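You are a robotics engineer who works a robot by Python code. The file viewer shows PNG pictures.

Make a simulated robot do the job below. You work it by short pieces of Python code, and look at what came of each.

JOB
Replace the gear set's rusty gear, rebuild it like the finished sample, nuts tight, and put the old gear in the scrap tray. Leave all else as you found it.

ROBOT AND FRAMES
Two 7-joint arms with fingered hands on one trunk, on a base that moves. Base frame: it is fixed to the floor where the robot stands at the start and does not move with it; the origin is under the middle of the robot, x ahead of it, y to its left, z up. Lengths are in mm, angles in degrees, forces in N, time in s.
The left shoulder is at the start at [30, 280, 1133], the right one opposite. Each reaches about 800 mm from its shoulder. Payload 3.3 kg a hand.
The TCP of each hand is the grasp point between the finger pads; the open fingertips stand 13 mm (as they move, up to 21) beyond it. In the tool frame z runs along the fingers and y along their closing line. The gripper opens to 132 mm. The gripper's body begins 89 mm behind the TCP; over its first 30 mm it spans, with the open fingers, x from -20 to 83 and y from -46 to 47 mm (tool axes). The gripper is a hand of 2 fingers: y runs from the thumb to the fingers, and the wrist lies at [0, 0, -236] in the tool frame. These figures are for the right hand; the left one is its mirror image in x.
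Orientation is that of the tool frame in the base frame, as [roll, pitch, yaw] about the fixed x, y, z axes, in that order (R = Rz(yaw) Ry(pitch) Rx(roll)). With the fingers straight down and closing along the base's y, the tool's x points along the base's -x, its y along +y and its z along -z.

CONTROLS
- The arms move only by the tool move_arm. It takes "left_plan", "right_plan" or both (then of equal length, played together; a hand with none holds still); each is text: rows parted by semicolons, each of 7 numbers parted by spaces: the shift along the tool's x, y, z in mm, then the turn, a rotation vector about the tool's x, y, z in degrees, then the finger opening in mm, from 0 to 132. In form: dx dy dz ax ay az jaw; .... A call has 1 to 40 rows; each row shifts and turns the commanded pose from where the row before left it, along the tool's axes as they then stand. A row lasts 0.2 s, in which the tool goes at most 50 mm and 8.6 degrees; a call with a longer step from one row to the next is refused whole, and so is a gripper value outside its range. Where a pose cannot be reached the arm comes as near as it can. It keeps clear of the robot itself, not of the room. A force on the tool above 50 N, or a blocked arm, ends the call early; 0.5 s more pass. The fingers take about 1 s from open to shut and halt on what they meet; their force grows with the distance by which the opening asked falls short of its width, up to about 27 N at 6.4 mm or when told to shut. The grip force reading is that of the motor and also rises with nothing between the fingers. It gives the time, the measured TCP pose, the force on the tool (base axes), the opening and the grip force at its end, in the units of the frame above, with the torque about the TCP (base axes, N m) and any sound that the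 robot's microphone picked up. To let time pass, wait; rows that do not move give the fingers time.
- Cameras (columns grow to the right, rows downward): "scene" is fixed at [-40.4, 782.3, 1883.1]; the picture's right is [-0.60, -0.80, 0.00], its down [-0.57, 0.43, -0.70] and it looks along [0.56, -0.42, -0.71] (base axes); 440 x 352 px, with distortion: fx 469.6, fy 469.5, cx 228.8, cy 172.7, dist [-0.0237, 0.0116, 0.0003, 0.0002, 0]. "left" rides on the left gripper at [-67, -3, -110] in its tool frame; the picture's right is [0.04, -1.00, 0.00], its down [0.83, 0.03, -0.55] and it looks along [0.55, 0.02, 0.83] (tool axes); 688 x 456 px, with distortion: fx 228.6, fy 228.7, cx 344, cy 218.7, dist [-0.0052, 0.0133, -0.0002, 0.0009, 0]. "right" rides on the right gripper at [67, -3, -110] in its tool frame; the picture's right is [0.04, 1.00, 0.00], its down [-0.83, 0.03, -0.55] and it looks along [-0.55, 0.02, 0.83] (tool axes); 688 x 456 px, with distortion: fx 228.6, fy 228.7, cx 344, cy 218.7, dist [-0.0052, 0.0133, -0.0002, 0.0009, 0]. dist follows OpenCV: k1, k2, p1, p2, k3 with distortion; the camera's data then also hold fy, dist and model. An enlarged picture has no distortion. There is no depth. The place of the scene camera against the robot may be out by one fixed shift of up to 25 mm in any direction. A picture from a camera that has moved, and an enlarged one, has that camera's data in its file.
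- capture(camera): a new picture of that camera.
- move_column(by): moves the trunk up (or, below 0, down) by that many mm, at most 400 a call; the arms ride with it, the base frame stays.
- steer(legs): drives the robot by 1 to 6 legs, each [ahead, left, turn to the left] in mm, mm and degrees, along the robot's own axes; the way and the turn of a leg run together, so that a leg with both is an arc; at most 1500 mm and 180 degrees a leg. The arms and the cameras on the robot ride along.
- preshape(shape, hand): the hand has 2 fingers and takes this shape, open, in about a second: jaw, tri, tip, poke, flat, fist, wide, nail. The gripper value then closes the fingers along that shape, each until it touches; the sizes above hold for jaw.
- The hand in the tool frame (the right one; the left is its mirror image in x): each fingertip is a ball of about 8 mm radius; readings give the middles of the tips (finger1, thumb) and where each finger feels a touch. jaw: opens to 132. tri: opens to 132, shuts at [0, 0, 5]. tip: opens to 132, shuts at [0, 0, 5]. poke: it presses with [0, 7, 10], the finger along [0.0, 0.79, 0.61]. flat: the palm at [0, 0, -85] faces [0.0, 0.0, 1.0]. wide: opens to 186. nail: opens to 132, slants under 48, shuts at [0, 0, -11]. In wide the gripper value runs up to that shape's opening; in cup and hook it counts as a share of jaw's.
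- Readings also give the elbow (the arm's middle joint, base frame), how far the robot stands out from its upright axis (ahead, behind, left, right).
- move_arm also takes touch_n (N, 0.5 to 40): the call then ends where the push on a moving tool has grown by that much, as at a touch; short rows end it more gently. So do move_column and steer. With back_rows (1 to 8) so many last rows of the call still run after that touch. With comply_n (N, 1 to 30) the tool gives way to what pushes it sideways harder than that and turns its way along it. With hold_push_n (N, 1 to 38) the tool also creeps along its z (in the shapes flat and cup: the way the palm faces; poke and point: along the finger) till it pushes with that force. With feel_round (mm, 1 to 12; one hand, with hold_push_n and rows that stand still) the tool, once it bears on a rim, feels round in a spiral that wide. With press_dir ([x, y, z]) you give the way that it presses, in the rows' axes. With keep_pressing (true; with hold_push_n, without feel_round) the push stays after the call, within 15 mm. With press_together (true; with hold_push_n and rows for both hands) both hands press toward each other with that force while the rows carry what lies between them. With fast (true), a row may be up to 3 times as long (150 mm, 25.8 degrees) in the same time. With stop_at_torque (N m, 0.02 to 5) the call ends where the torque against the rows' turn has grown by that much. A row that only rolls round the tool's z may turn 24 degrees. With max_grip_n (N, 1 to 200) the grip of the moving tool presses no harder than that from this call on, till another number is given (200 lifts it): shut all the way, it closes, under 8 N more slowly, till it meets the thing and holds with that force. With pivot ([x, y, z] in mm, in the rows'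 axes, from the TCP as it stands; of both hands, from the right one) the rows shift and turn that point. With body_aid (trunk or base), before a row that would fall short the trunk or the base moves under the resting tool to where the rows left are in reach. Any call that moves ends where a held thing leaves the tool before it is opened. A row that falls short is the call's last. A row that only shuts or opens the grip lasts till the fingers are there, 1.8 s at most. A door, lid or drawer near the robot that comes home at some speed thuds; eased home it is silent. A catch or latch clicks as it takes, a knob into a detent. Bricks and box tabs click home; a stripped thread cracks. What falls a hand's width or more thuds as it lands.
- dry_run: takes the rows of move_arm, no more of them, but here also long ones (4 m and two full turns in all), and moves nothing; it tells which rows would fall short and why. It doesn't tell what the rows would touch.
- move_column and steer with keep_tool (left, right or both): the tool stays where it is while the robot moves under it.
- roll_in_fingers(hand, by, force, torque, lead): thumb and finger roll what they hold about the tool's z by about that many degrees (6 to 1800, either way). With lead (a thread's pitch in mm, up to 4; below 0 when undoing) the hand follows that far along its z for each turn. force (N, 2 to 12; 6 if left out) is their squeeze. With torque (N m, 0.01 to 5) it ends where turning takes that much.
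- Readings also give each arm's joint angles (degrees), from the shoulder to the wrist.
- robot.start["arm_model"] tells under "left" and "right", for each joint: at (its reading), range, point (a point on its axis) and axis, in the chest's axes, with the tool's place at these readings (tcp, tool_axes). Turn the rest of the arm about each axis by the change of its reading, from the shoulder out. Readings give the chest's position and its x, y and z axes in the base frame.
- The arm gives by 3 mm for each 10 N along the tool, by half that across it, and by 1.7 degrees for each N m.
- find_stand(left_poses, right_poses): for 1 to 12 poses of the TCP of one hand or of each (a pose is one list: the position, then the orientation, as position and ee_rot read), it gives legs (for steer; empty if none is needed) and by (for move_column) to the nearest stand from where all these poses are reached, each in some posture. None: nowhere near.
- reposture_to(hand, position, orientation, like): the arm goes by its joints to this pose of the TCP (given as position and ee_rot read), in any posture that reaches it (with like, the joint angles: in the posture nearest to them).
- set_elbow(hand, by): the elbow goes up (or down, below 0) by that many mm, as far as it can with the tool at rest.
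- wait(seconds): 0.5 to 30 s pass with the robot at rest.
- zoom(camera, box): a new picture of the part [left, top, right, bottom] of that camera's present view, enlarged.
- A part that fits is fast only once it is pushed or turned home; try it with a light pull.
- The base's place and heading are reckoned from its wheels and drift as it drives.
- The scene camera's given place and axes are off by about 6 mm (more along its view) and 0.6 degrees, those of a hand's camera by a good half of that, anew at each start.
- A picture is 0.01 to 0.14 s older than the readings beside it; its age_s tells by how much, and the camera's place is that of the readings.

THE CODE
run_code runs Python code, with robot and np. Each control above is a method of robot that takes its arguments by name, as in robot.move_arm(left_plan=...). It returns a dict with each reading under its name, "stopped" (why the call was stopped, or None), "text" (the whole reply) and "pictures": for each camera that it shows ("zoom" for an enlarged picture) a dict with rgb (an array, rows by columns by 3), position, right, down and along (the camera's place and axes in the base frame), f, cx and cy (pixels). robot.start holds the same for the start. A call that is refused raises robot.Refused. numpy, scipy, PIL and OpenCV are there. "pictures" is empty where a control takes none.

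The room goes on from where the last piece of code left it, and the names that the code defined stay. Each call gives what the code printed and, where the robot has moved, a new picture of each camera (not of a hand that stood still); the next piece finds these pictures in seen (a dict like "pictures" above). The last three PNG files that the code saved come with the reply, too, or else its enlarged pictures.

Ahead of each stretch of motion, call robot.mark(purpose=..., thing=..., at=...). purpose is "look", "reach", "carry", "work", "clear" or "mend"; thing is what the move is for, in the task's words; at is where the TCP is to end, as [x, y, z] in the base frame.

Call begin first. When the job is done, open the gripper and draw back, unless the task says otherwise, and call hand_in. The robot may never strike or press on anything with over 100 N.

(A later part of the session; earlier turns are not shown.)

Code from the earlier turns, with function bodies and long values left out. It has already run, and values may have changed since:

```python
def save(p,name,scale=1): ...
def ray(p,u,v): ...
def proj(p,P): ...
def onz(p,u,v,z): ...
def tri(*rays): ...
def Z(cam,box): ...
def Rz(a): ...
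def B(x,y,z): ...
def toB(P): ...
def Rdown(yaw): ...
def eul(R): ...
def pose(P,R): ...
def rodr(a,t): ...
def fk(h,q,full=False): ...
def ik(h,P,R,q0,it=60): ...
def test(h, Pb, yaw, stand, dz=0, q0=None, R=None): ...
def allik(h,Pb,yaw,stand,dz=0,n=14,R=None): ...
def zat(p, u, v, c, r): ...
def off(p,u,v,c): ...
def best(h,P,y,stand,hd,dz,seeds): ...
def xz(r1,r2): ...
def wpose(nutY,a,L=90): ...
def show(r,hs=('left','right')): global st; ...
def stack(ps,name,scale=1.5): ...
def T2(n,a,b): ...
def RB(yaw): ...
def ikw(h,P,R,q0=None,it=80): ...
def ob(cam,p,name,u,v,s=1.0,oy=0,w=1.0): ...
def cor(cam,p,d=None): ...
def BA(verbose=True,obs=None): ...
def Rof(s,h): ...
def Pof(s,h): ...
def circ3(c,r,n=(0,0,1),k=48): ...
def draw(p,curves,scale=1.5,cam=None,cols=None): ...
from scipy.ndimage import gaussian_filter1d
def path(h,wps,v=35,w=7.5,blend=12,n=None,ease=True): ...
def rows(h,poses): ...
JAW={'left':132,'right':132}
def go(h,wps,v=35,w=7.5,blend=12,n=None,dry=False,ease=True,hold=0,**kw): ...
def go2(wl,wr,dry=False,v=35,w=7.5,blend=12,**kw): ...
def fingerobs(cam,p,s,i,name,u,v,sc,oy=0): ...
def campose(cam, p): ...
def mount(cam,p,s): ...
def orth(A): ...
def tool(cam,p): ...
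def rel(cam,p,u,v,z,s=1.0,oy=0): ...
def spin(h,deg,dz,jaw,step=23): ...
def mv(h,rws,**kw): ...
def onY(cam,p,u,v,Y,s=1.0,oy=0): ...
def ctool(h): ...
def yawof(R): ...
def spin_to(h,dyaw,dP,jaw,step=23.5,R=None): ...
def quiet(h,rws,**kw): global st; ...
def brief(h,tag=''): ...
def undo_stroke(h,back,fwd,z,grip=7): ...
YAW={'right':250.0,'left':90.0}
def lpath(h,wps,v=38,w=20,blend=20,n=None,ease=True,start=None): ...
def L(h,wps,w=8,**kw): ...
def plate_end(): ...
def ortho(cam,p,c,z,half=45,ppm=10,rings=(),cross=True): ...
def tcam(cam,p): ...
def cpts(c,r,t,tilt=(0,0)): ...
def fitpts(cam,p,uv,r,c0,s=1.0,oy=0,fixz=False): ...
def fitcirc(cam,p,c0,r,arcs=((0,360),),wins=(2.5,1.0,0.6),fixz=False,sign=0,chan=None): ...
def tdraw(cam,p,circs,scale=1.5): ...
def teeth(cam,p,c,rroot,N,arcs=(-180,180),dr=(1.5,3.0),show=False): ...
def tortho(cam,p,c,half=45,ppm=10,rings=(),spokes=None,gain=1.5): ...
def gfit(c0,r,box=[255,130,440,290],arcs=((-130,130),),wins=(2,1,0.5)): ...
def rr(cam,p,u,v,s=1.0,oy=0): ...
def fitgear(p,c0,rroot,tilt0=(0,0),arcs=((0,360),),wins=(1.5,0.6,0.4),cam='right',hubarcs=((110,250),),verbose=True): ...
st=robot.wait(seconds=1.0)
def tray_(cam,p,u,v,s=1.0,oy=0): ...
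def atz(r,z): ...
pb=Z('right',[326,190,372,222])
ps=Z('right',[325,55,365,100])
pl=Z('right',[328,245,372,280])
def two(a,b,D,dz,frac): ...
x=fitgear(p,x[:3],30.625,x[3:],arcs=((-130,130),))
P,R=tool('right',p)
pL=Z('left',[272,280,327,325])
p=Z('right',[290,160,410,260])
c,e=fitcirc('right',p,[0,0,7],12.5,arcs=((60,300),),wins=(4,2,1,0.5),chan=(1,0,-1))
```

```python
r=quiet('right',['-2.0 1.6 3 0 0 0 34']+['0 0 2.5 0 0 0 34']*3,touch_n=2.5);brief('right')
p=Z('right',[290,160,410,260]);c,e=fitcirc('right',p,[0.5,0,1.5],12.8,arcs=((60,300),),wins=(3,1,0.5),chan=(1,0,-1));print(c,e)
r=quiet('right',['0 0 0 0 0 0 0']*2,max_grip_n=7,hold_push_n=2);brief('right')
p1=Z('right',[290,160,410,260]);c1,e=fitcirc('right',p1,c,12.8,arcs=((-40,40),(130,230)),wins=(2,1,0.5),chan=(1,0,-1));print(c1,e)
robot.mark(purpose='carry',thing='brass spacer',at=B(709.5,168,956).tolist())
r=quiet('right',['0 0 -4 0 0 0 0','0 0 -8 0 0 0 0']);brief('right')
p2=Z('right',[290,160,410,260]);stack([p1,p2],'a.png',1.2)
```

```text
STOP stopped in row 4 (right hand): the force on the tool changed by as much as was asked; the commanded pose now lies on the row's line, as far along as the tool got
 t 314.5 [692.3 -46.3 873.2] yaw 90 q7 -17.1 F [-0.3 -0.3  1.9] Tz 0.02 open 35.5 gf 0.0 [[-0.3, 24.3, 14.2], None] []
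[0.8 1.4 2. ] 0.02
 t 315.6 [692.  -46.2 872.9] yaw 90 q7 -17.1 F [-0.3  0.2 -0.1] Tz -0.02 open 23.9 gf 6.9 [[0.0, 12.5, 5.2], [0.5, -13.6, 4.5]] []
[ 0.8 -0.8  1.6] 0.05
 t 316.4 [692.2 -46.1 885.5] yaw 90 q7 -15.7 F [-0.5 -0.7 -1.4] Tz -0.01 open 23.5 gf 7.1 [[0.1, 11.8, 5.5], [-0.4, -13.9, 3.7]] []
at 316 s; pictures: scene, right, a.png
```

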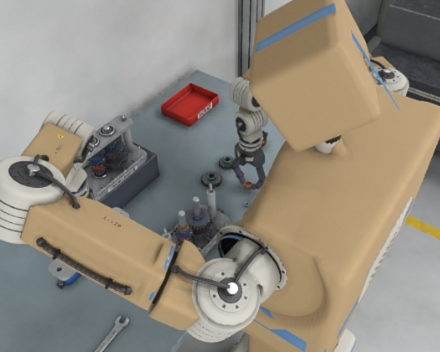

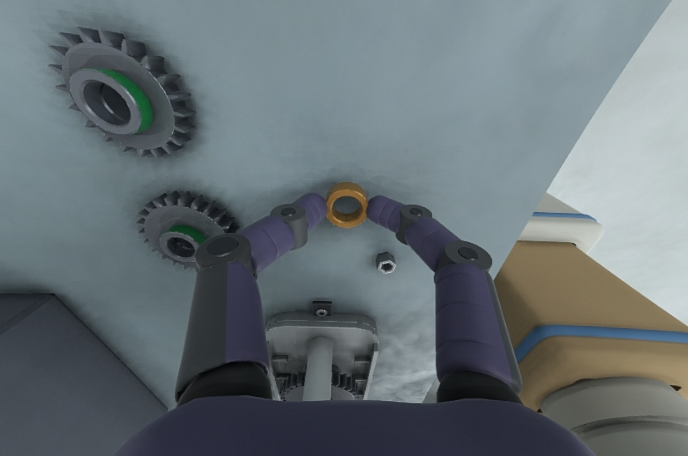

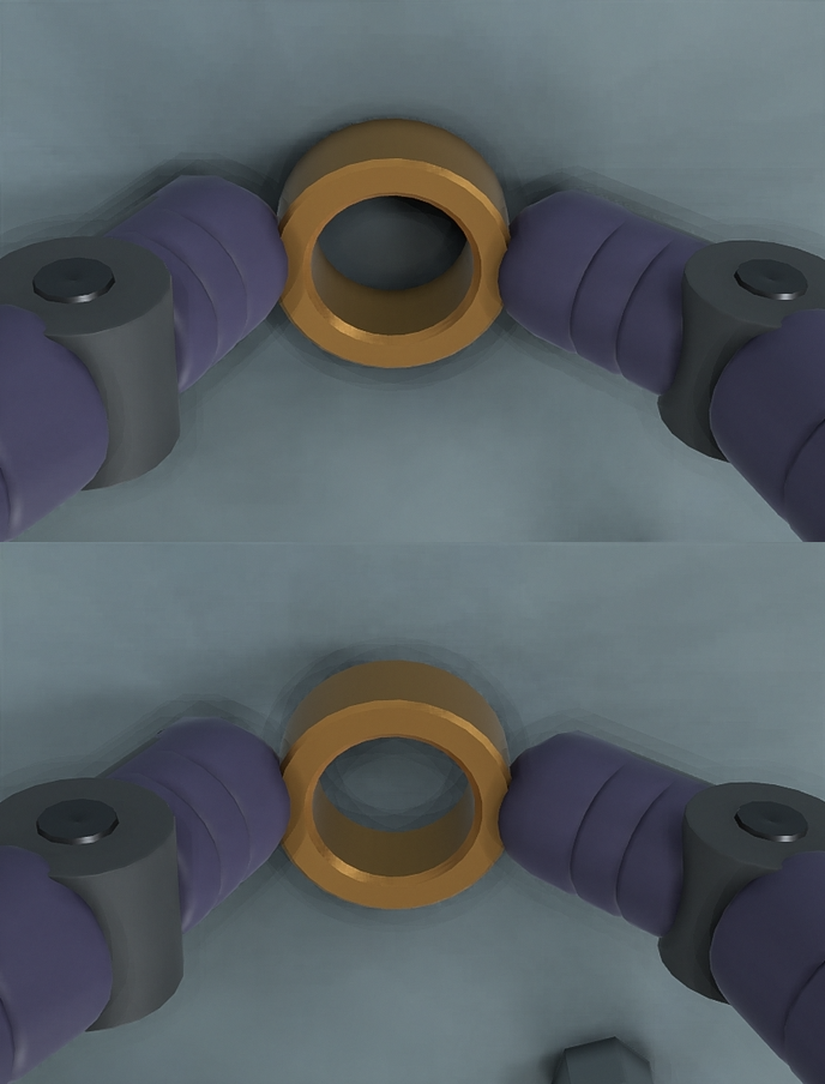

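```python
r=L('right',[(694,-40,930,90,0),(705,50,1031,90,0),(709,168.3,1030,90,0),(709,168.3,1021,90,0)],v=[25,36,32,9],blend=22)
p=Z('right',[290,160,410,260]);c1,e=fitcirc('right',p,c1,12.8,arcs=((-40,40),(130,230)),wins=(1.5,0.5),chan=(1,0,-1));print(c1,e)
def three():
    global pb,ps,pl
    pb=Z('right',[322,185,374,222]);ps=Z('right',[328,55,372,100]);pl=Z('right',[322,245,370,282]);stack([pb,ps,pl],'a.png',1.1)
three()
```

```text
t 320.1 [ 708.7  164.9 1020.7] yaw 90 q7 9.9 F [-0.3  0.5 -0.1] Tz 0.03 open 24.4 gf 6.9 [[0.0, 13.2, 5.5], [0.0, -13.2, 4.6]] []
[ 0.6 -0.2  1.6] 0.04
at 320 s; pictures: scene, right, a.png
```

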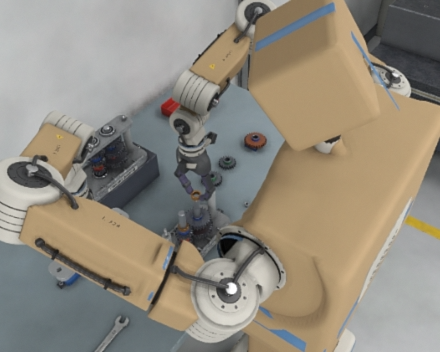

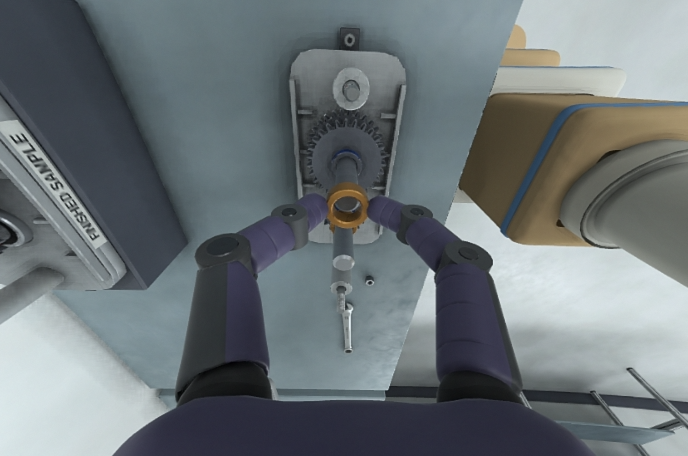

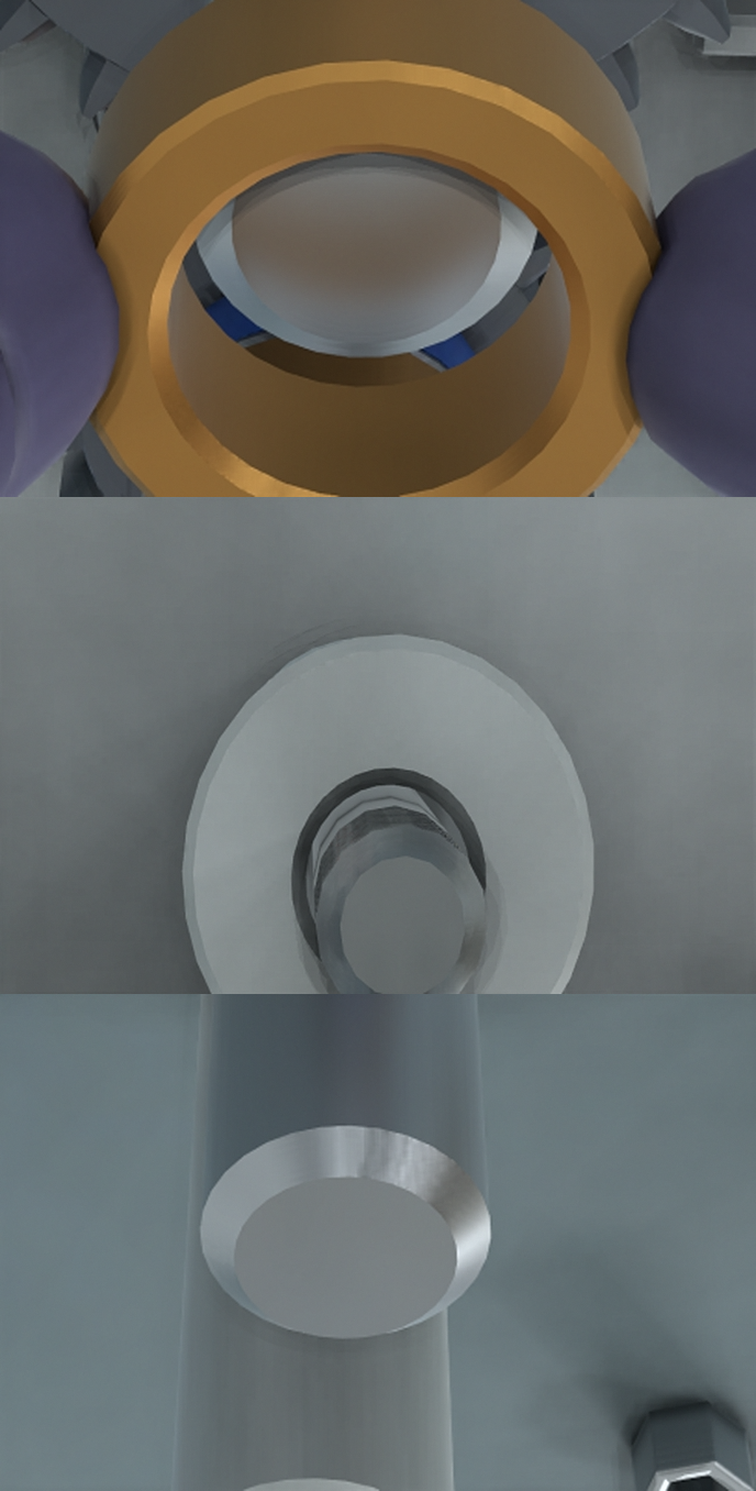

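```python
S=two(tray_('right',ps,402,928,1.1,497),tray_('right',pl,345,1257,1.1,994),115.4,1,60.4/115.4);print(S)
S2,e=fitpts('right',pb,[(232,215),(255,290),(365,341),(470,298),(501,225)],6.3,[0,0,S[2]],1.1,0,fixz=True);print(S2,e)
bb,e=fitpts('right',pb,[(185,265),(240,343),(362,386),(480,348),(550,265)],8.9,[0,0,12.2],1.1,0,fixz=True);print('bore bottom',bb,e)
d=S2-bb;print(d)
robot.mark(purpose='work',thing='brass spacer onto the shaft',at=B(709.5,168,956).tolist())
r=quiet('right',['%.1f %.1f 1.5 0 0 0 0'%(d[0],d[1])]);brief('right')
three()
```

```text
[-2.9 -0.2 16.9]
[-2.8  0.1 16.9] [ 0.1  0.  -0.   0.   0.1]
bore bottom [ 0.3 -0.1 12.2] [-0.2  0.   0.2 -0.1 -0.1]
[-3.1  0.2  4.7]
 t 320.6 [ 709.1  168.4 1019. ] yaw 90 q7 9.9 F [-0.1 -0.4 -0.7] Tz 0.02 open 24.4 gf 6.6 [[-0.4, 12.8, 4.8], [-0.3, -12.8, 3.7]] []
at 321 s; pictures: scene, right, a.png
```

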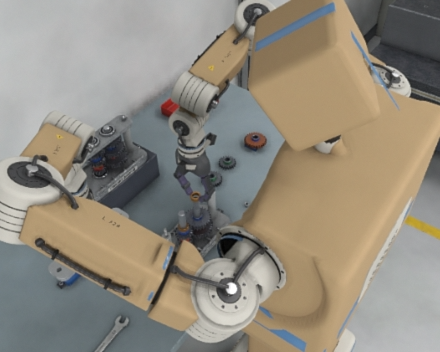

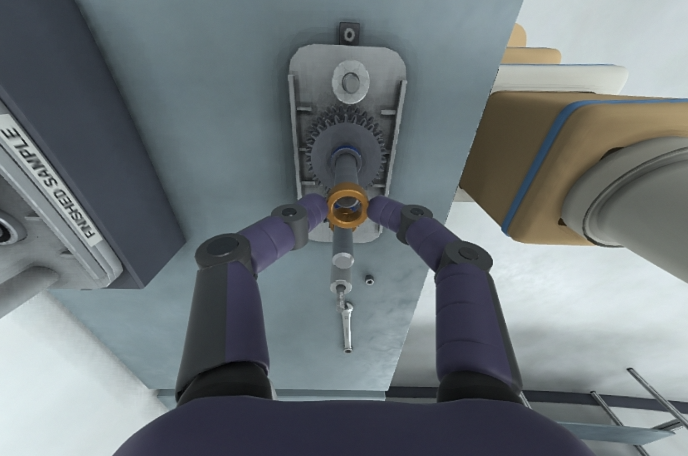

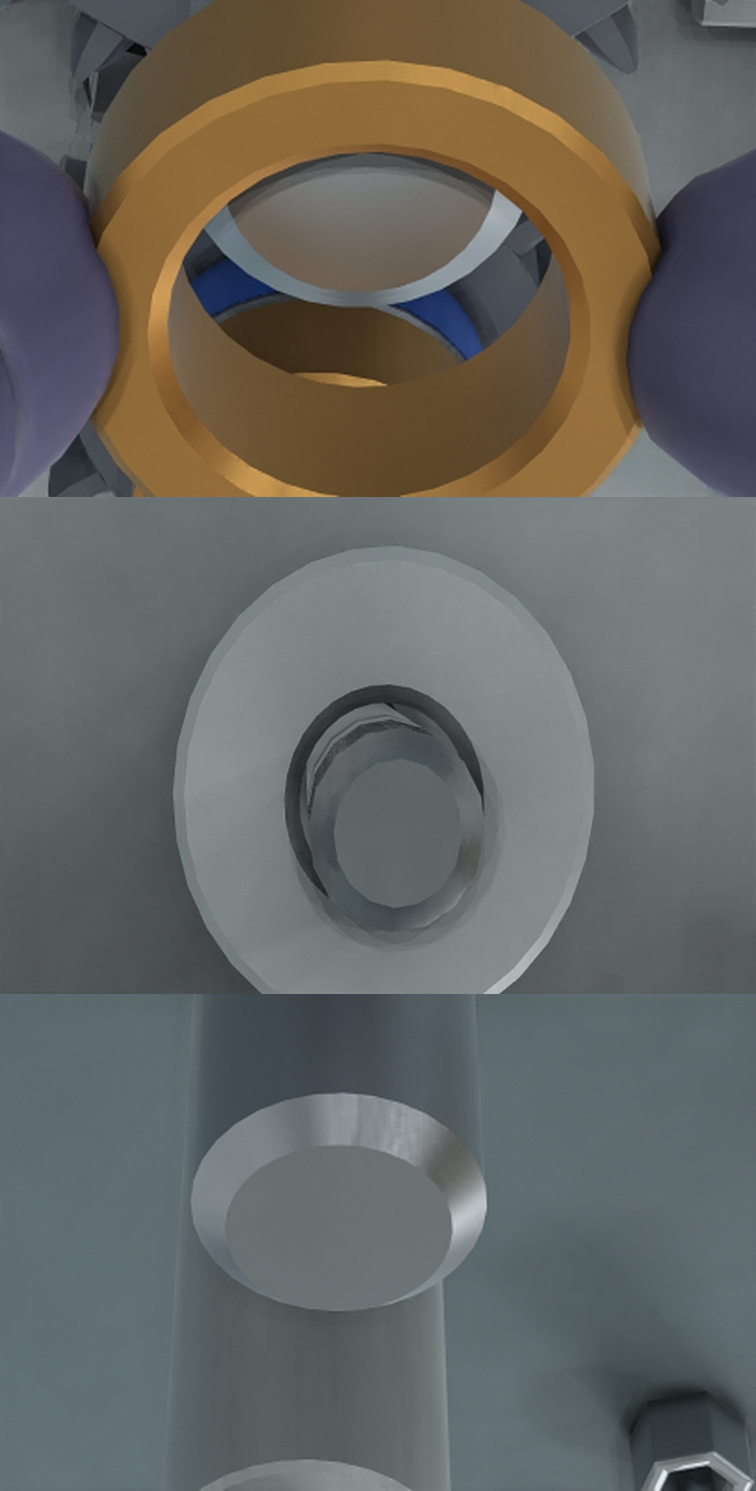

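```python
S=two(tray_('right',ps,397,833,1.1,497),tray_('right',pl,339,1228,1.1,994),115.4,1,60.4/115.4);print(S)
r=quiet('right',['0 0 2 0 0 0 0']*4+['0 0 5 0 0 0 0']*10+['0 0 2.5 0 0 0 0']*4,touch_n=3);brief('right')
p=Z('right',[270,130,430,270]);save(p,'a.png',1.4);pL=Z('left',[272,280,327,335]);save(pL,'b.png',1.6)
```

```text
[ 0.8 -0.7 15.4]
STOP stopped in row 18 (right hand): the force on the tool changed by as much as was asked; the commanded pose now lies on the row's line, as far along as the tool got
 t 324.9 [708.7 170.3 955.3] yaw 90 q7 7.6 F [ 0.6 -0.7  0.9] Tz -0.01 open 24.2 gf 7.5 [[-0.3, 13.1, 4.6], [-0.3, -13.3, 5.1]] []
at 325 s; pictures: scene, right, a.png, b.png
```

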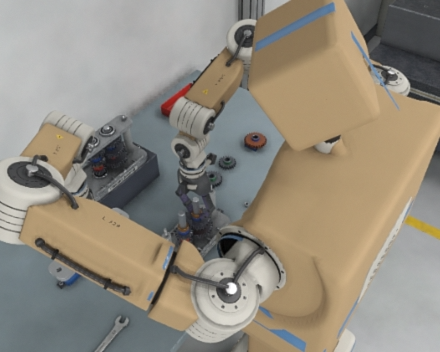

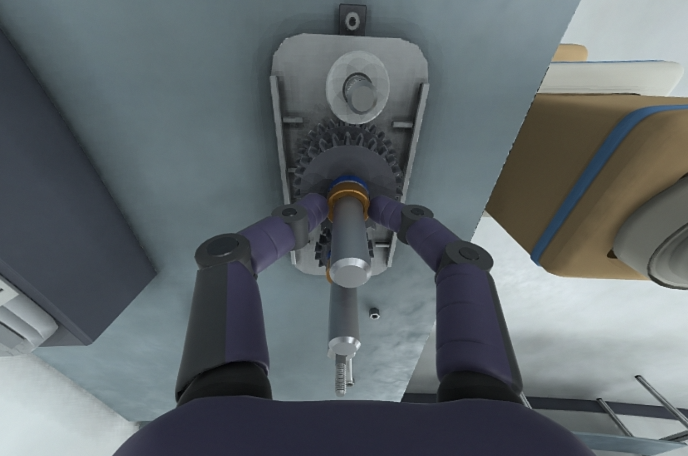

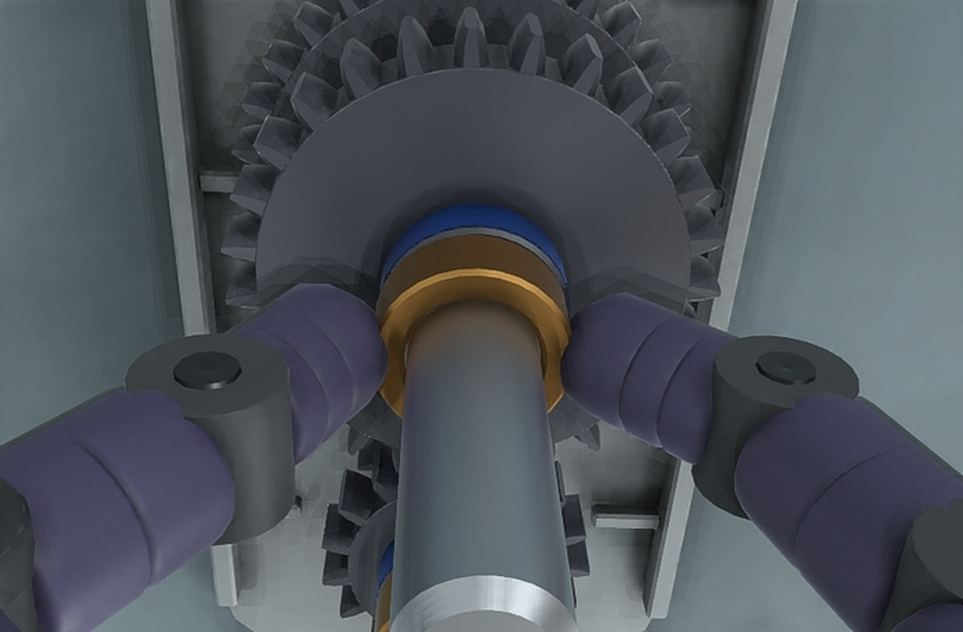

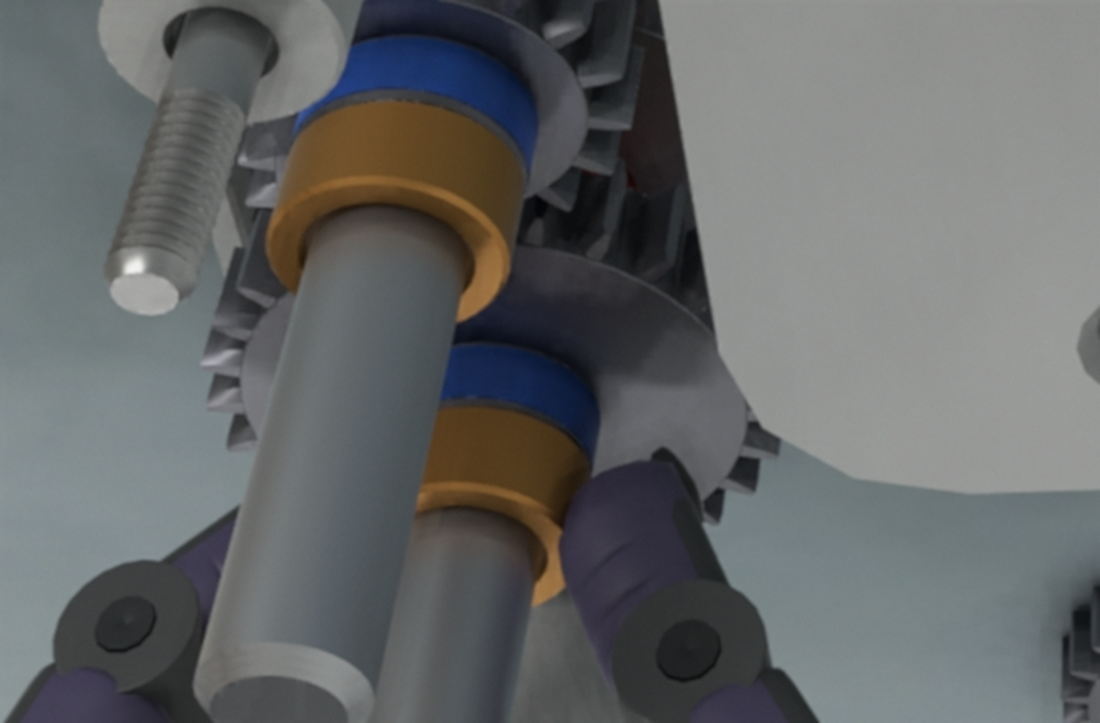

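```python
robot.mark(purpose='clear',thing='brass spacer',at=B(709,169,1030).tolist())
r=quiet('right',['0 0 0 0 0 0 38'])
robot.mark(purpose='reach',thing='right top gear',at=B(799.6,-11,873).tolist())
r=L('right',[(709,169,1000,90,42),(712,165,1034,90,52),(775,40,1032,90,74),(799.6,-11,960,90,78),(799.6,-11,881,90,76)],v=[25,25,38,38,22],blend=18)
p,c=gfit([1,0,7],26.875,arcs=((0,360),),wins=(5,2,1,0.5))
save(tortho('right',p,c,45,10,(26.875,),(24,7.5,25,35)),'b.png');print(plate_end()[0])
```

```text
t 330.1 [802.1  -9.5 883.2] yaw 90 q7 -27.4 F [-0.2 -0.  -0.1] Tz 0.02 open 77.0 gf 0.1 None []
   gear in hand [1.69, 3.03, 10.17] 0.09
317
at 330 s; pictures: scene, right, b.png
```

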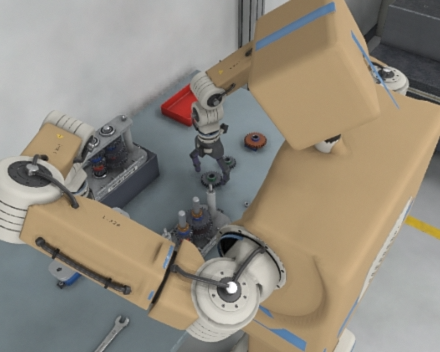

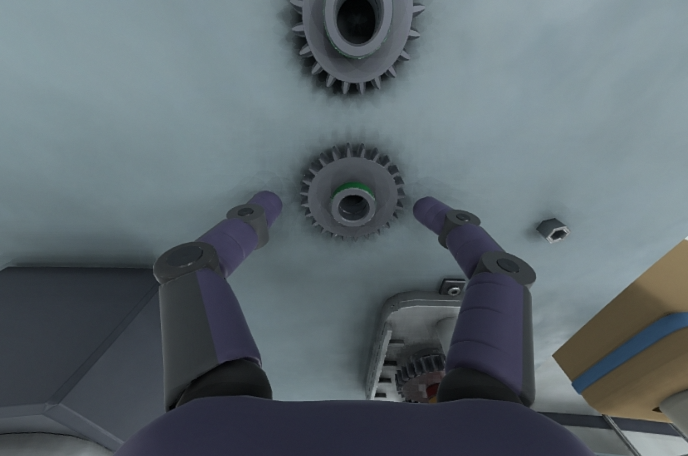

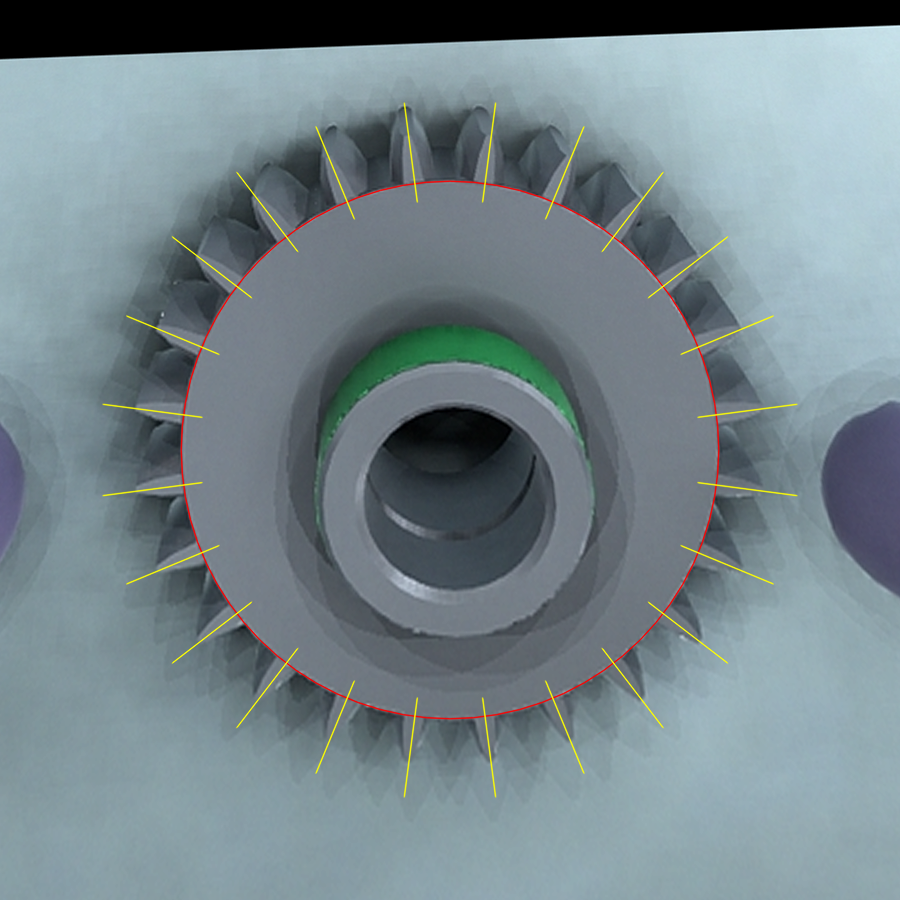

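```python
r=quiet('right',['0.7 3.1 4.5 0 0 0 75']+['0 0 2.5 0 0 0 75']*4,touch_n=3);brief('right')
r=quiet('right',['0 0 0 0 0 0 0']*3,max_grip_n=200,hold_push_n=4);brief('right')
p1=Z('right',[255,130,440,290]);x1=fitgear(p1,[1,0,0],26.875,wins=(3,1,0.5))
robot.mark(purpose='carry',thing='right top gear',at=B(709.5,168.7,967).tolist())
r=quiet('right',['0 0 -3 0 0 0 0','0 0 -5 0 0 0 0','0 0 -6 0 0 0 0']);brief('right')
p2=Z('right',[255,130,440,290]);x=fitgear(p2,x1[:3],26.875)
if not r['stopped'] and x[2]<1.3 and abs(x[3])+abs(x[4])<4:
    r=L('right',[(797,-5,930,90,0),(765,55,1031,90,0),(709.3,168.7,1030,90,0),(709.3,168.7,1022,90,0)],v=[20,28,26,8],blend=22)
    p=Z('right',[255,130,440,290]);x=fitgear(p,x[:3],26.875,x[3:]);three()
else: stack([p1,p2],'a.png',1.2)
```

```text
STOP stopped in row 5 (right hand): the force on the tool changed by as much as was asked; the commanded pose now lies on the row's line, as far along as the tool got
 t 331.5 [798.  -10.5 874.1] yaw 90 q7 -27.5 F [-0.3  0.3  0.6] Tz -0.02 open 75.7 gf 0.1 None []
 t 333.5 [797.5 -11.4 872.7] yaw 90 q7 -27.8 F [-1.2  0.1  4.6] Tz 0.0 open 55.6 gf 26.5 [[-0.5, 33.3, 6.4], [0.2, -32.1, 3.8]] []
   pose [0.87, 0.27, -0.01, 0.16, -0.48] 0.09
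 t 334.5 [799.  -12.2 884.6] yaw 90 q7 -27.0 F [-0.4  0.  -2.8] Tz -0.01 open 55.4 gf 26.9 [[0.2, 32.3, 4.7], [0.0, -32.4, 4.0]] []
   pose [0.86, 0.24, 0.24, 0.44, -0.47] 0.09
STOP stopped in row 4 (right hand): the held thing left the tool; the commanded pose is now the measured one
 t 335.6 [797.1  -9.3 909.8] yaw 90 q7 -25.7 F [ 0.6 -0.1 -0.4] Tz 0.0 open 3.0 gf 0.2 None []
   pose [0.26, 0.95, 1.43, 2.61, -2.22] 0.24
at 336 s; pictures: scene, right, a.png
```

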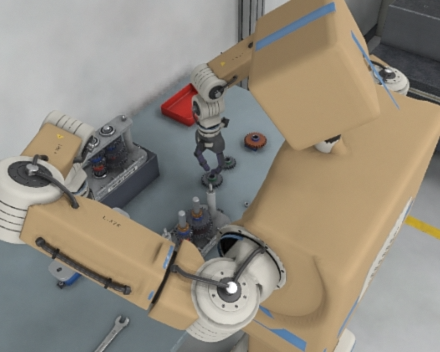

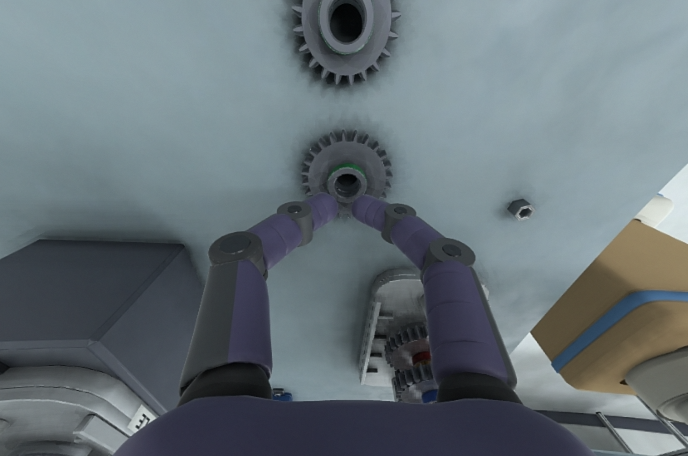

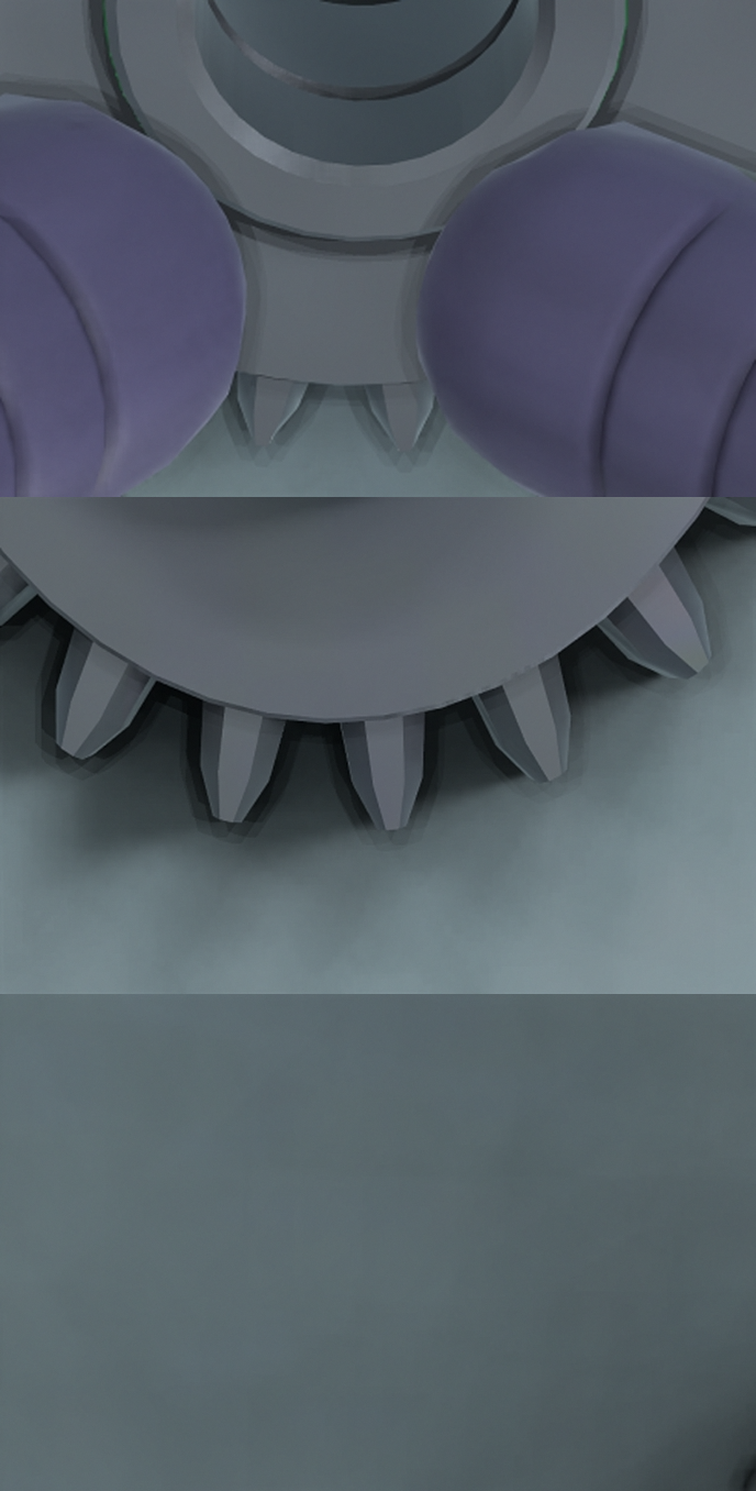

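```python
JAW['right']=0
robot.mark(purpose='mend',thing='right top gear',at=B(799,-11,872).tolist())
r=quiet('right',['0 0 0 0 0 0 76'])
p,c=gfit([1,0,37],26.875,box=[270,110,420,240],arcs=((0,360),),wins=(5,2,1,0.5))
save(tortho('right',p,c,45,10,(26.875,),(24,7.5,25,35)),'b.png');print(st['right_fingertips'])
```

```text
gear in hand [3.69, -0.44, 36.35] 0.08
[[0.0, 45.3, 5.1], [-0.3, -45.9, 5.1]]
at 337 s; pictures: scene, right, b.png
```

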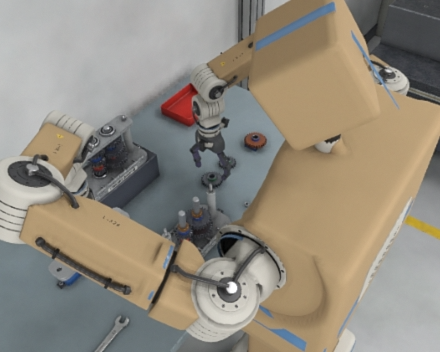

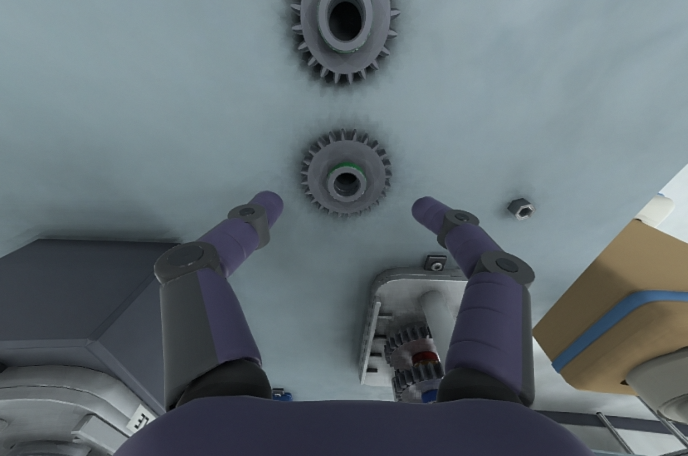

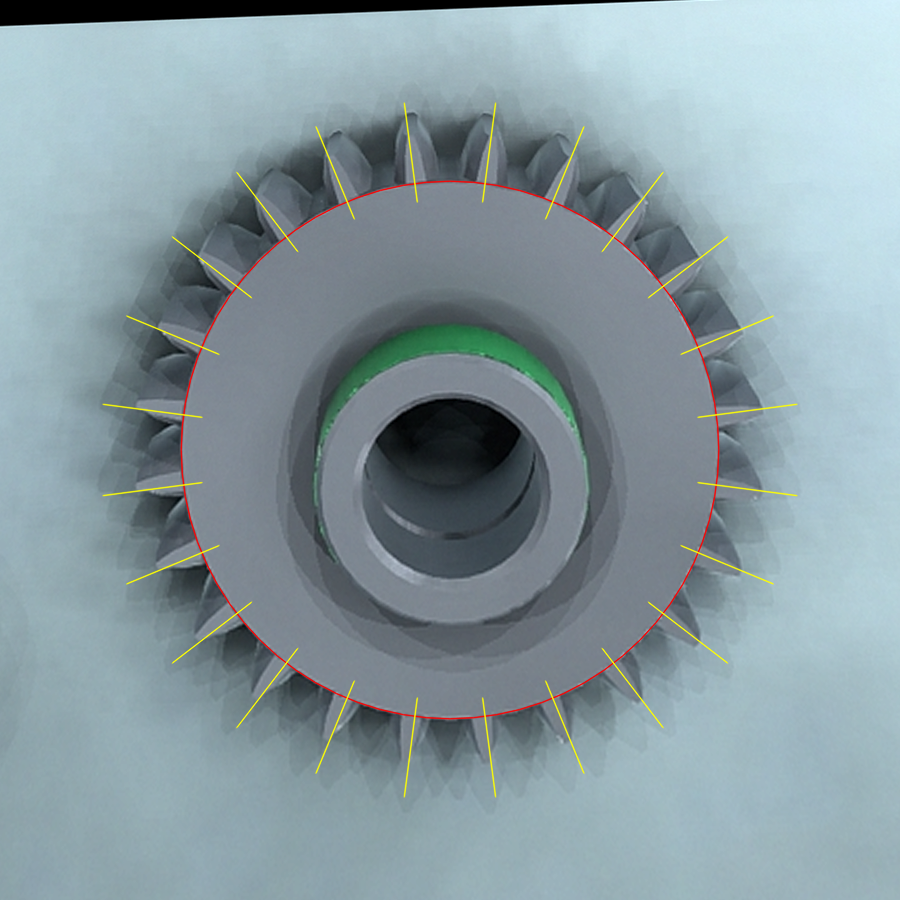

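```python
r=quiet('right',['1.0 -0.1 10 0 0 0 76','1.2 -0.2 14 0 0 0 75','0.6 -0.1 7 0 0 0 74']);brief('right')
r=quiet('right',['0 0 2.5 0 0 0 74']*4,touch_n=5);brief('right')
r=quiet('right',['0 0 0 0 0 0 0']*4,max_grip_n=15,hold_push_n=8);brief('right');print(st['right_fingertips'])
p1=Z('right',[255,130,440,290]);x1=fitgear(p1,[1,0,-0.5],26.875,wins=(3,1,0.5))
robot.mark(purpose='carry',thing='right top gear',at=B(709.5,168.7,967).tolist())
r=quiet('right',['0 0 -2 0 0 0 0','0 0 -3 0 0 0 0','0 0 -4 0 0 0 0','0 0 -4 0 0 0 0']);brief('right');print(st['right_fingertips'])
p2=Z('right',[255,130,440,290]);x=fitgear(p2,x1[:3],26.875)
st=robot.wait(seconds=1.0);brief('right')
p2=Z('right',[255,130,440,290]);x=fitgear(p2,x1[:3],26.875)
stack([p1,p2],'a.png',1.2)
```

```text
t 337.5 [799.1  -8.6 878.2] yaw 90 q7 -27.9 F [ 1.3 -0.3 -0.1] Tz -0.01 open 74.6 gf 0.0 None []
STOP stopped in row 4 (right hand): the force on the tool changed by as much as was asked; the commanded pose now lies on the row's line, as far along as the tool got
 t 338.9 [798.2  -9.7 873.3] yaw 90 q7 -28.3 F [ 0.1 -0.4  1.6] Tz 0.0 open 74.2 gf 0.0 [[0.0, 47.1, 14.1], None] []
 t 341.3 [798.4 -10.  872.2] yaw 90 q7 -28.5 F [-1.4 -1.1 10.1] Tz 0.01 open 56.9 gf 14.9 [[-0.7, 35.1, 6.8], [-0.2, -31.4, 4.6]] []
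[[-0.2, 38.2, 4.2], [-0.5, -34.9, 3.7]]
   pose [0.89, 1.65, -0.16, 0.04, -0.63] 0.08
 t 342.7 [797.2  -9.5 882.7] yaw 90 q7 -27.5 F [-0.7 -0.4 -3.1] Tz -0.03 open 56.8 gf 15.0 [[-0.2, 33.4, 4.2], [-0.6, -31.0, 4.2]] []
[[-0.2, 37.9, 5.2], [-0.5, -34.9, 3.7]]
   pose [0.92, 1.26, 0.33, -0.17, -0.77] 0.08
 t 343.7 [797.2  -9.6 882.5] yaw 90 q7 -27.5 F [-0.2  1.  -2.5] Tz 0.03 open 56.8 gf 15.1 [[0.4, 32.7, 4.8], [-0.1, -30.9, 3.6]] []
   pose [0.92, 1.26, 0.34, -0.21, -0.73] 0.09
at 344 s; pictures: scene, right, a.png
```

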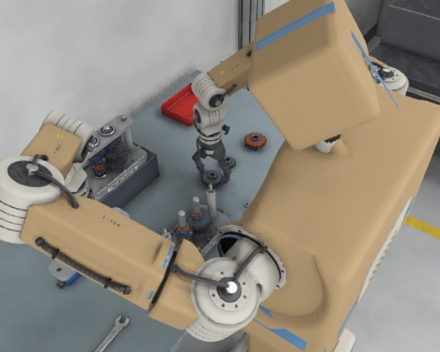

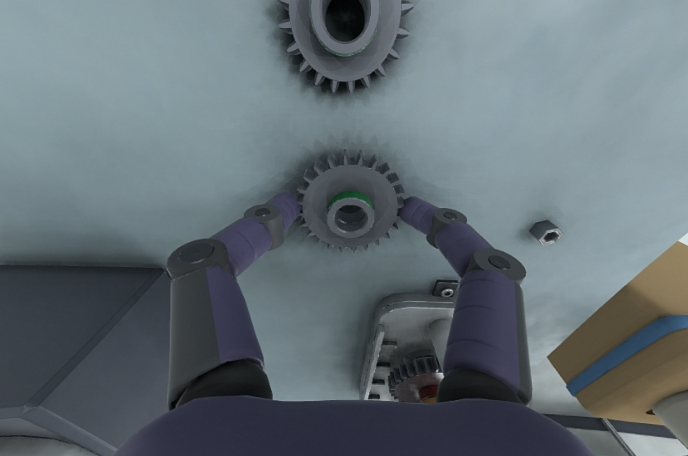

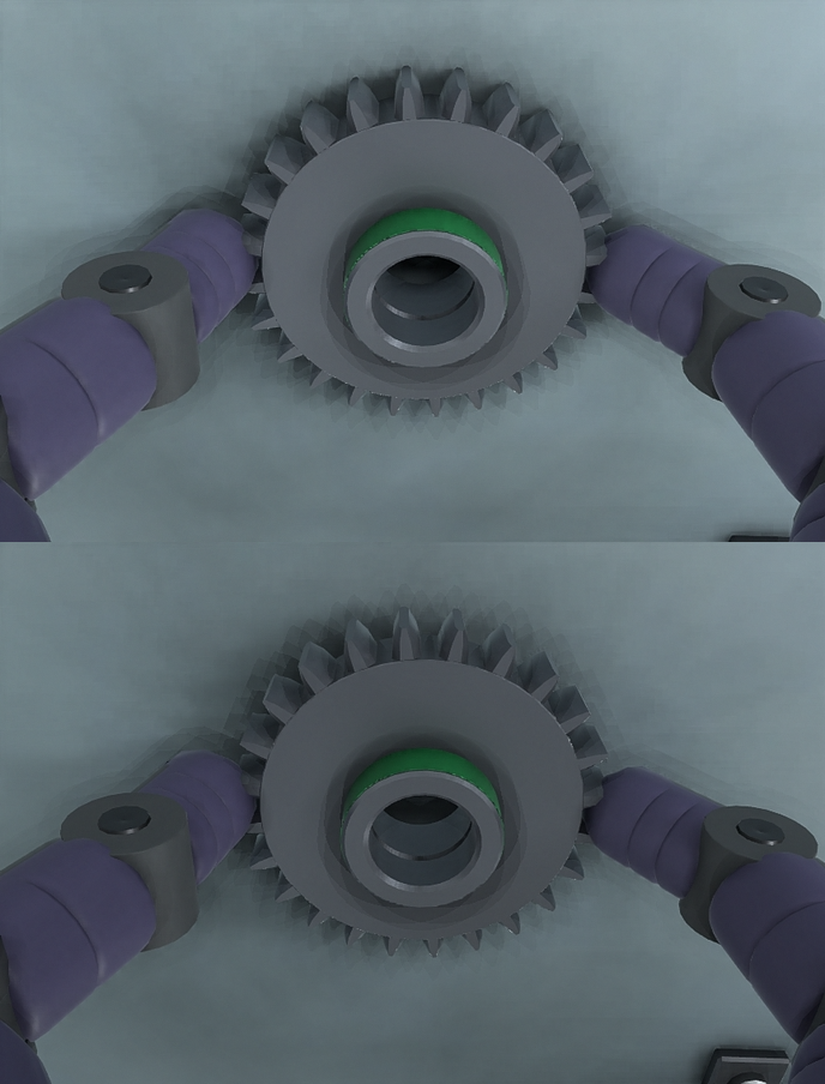

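```python
def soft(h,wps,v=22,ramp=6,blend=22,vs=None):
    """like L, with long speed ramps"""
    rws,e=lpath(h,wps,v if vs is None else vs,8,blend,n=400,ease=False)
    A=np.array([[float(t) for t in r.split()] for r in rws])
    # accumulate fine steps in the start tool frame
    Rr=np.eye(3);Pp=[np.zeros(3)];Y=[0.]
    for a in A: Pp.append(Pp[-1]+Rr@a[:3]);Y.append(Y[-1]+a[5]);Rr=Rr@Rz(a[5])
    Pp=np.array(Pp);Y=np.array(Y)
    n0=len(lpath(h,wps,v if vs is None else vs,8,blend,ease=False)[0]);N=n0+ramp
    sp=np.minimum(1,np.minimum(np.arange(N)+.6,np.arange(N)[::-1]+.6)/ramp);u=np.r_[0,np.cumsum(sp)/sp.sum()*400]
    Q=np.array([np.interp(u,np.arange(401),Pp[:,k]) for k in range(3)]).T;Yq=np.interp(u,np.arange(401),Y)
    out=['%.2f %.2f %.2f 0 0 %.2f 0'%(*(Rz(Yq[i]).T@(Q[i+1]-Q[i])),Yq[i+1]-Yq[i]) for i in range(N)]
    return out,e
import inspect
_lp=lpath
def lpath(h,wps,v=38,w=20,blend=20,n=None,ease=True,start=None):
    P,R=ctool(h) if start is None else start
    y=yawof(R);y+=360*round((YAW[h]-y)/360)
    W=[np.r_[toB(P),y,JAW[h]]]
    for p in wps: W.append(np.array([W[-1][i] if p[i] is None else p[i] for i in range(5)],float))
    W=np.array(W);vs=v if np.ndim(v) else [v]*len(wps)
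    seg=[max(np.linalg.norm(W[i+1,:3]-W[i,:3])/vs[i],abs(W[i+1,3]-W[i,3])/w,abs(W[i+1,4]-W[i,4])/22,1e-3) for i in range(len(wps))]
    T=np.r_[0,np.cumsum(seg)];tt=np.linspace(0,T[-1],800)
    D=np.array([np.interp(tt,T,W[:,k]) for k in range(5)]).T
    if blend and len(wps)>1:
        sg=blend/max(vs)/T[-1]*800/2;pad=min(int(4*sg)+2,790)
        E=np.r_[2*D[0]-D[pad:0:-1],D,2*D[-1]-D[-2:-pad-2:-1]]
        D[:,:4]=gaussian_filter1d(E,sg,axis=0)[pad:-pad,:4]
    if ease is not True and ease:
        N=int(np.ceil(T[-1]))+ease;sp=np.minimum(1,np.minimum(np.arange(N)+.6,np.arange(N)[::-1]+.6)/ease)
    else:
        N=n or max(1,int(np.ceil(T[-1]+(1.5 if ease and T[-1]>2 else 0))));sp=np.ones(N)
        if ease and N>=4: sp[0]=sp[-1]=0.4;sp[1]=sp[-2]=0.85
    u=np.cumsum(sp)/sp.sum()*T[-1]
    Q=np.array([np.interp(u,tt,D[:,k]) for k in range(5)]).T
    out=[];prev=W[0]
    for q in Q:
        d=R.T@B(*(q[:3]-prev[:3]));a=-(q[3]-prev[3])
        out.append('%.2f %.2f %.2f 0 0 %.2f %.1f'%(*d,a,np.clip(q[4],0,132)));R=R@Rz(a);prev=q
    return out,W[-1]
r=L('right',[(797,-8,930,90,0),(780,50,1029,90,0),(710.7,168.7,1029,90,0),(710.7,168.7,1022,90,0)],v=[16,20,20,10],blend=26,ease=5)
p=Z('right',[255,130,440,290]);x=fitgear(p,x[:3],26.875,x[3:]);three()
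```

```text
t 348.9 [ 711.   168.1 1021.2] yaw 90 q7 8.3 F [ 0.6  0.2 -2.2] Tz -0.01 open 56.6 gf 15.0 [[0.2, 33.0, 4.9], [-0.3, -31.1, 3.2]] []
   pose [0.78, 1.13, 0.73, -0.32, -0.97] 0.1
at 349 s; pictures: scene, right, a.png
```

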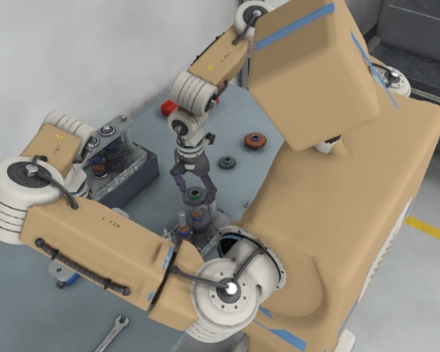

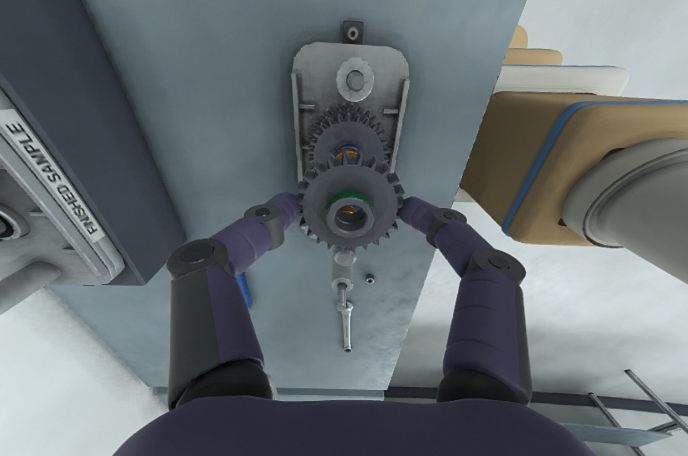

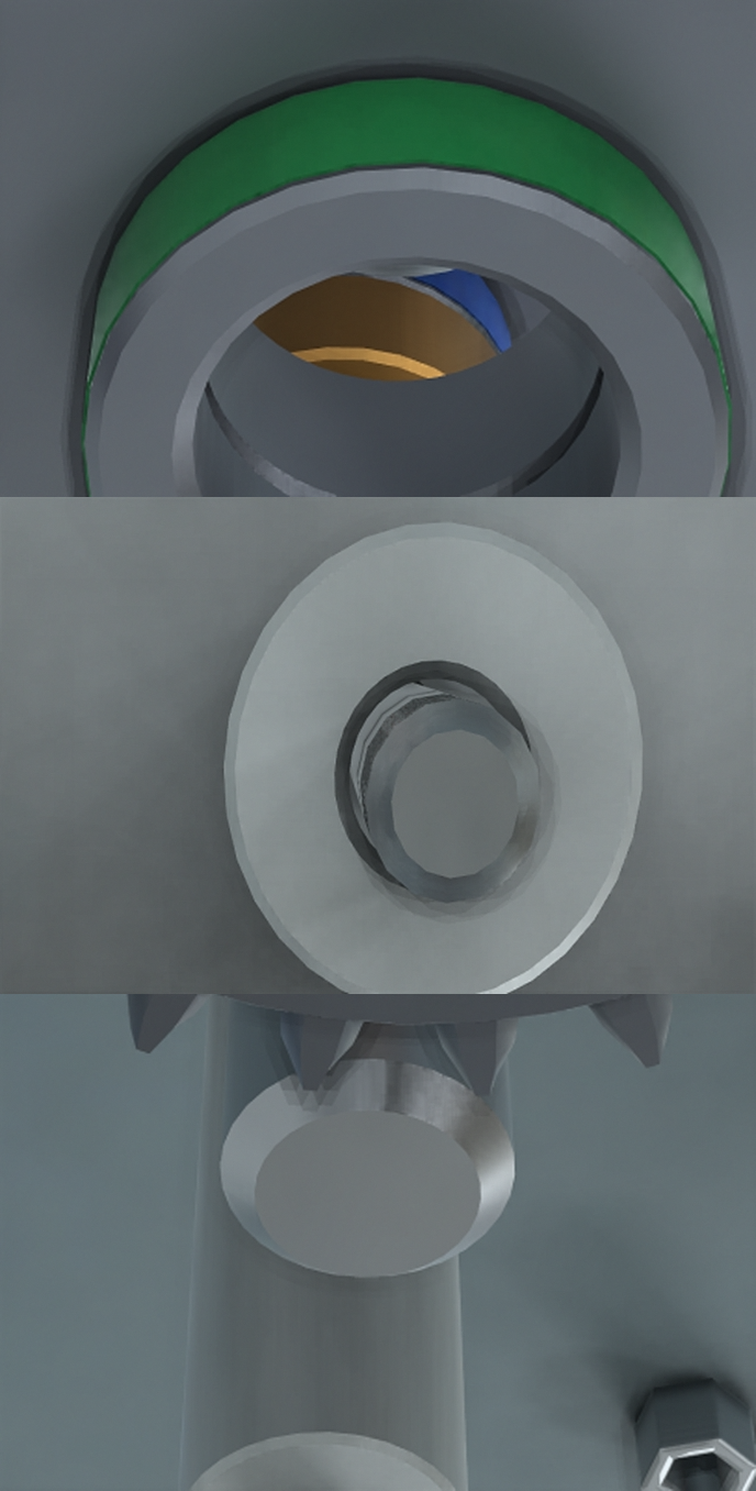

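```python
import inspect
S=two(tray_('right',ps,454,804,1.1,497),tray_('right',pl,367,1193,1.1,994),115.4,1,60.4/115.4)
print(S,x)
three()
brief('right')
```

```text
[ 1.9  1.3 17.1] [ 0.8  1.1  0.7 -0.3 -1. ]
 t 348.9 [ 711.   168.1 1021.2] yaw 90 q7 8.3 F [ 0.6  0.2 -2.2] Tz -0.01 open 56.6 gf 15.0 [[0.2, 33.0, 4.9], [-0.3, -31.1, 3.2]] []
at 349 s; pictures: a.png
```

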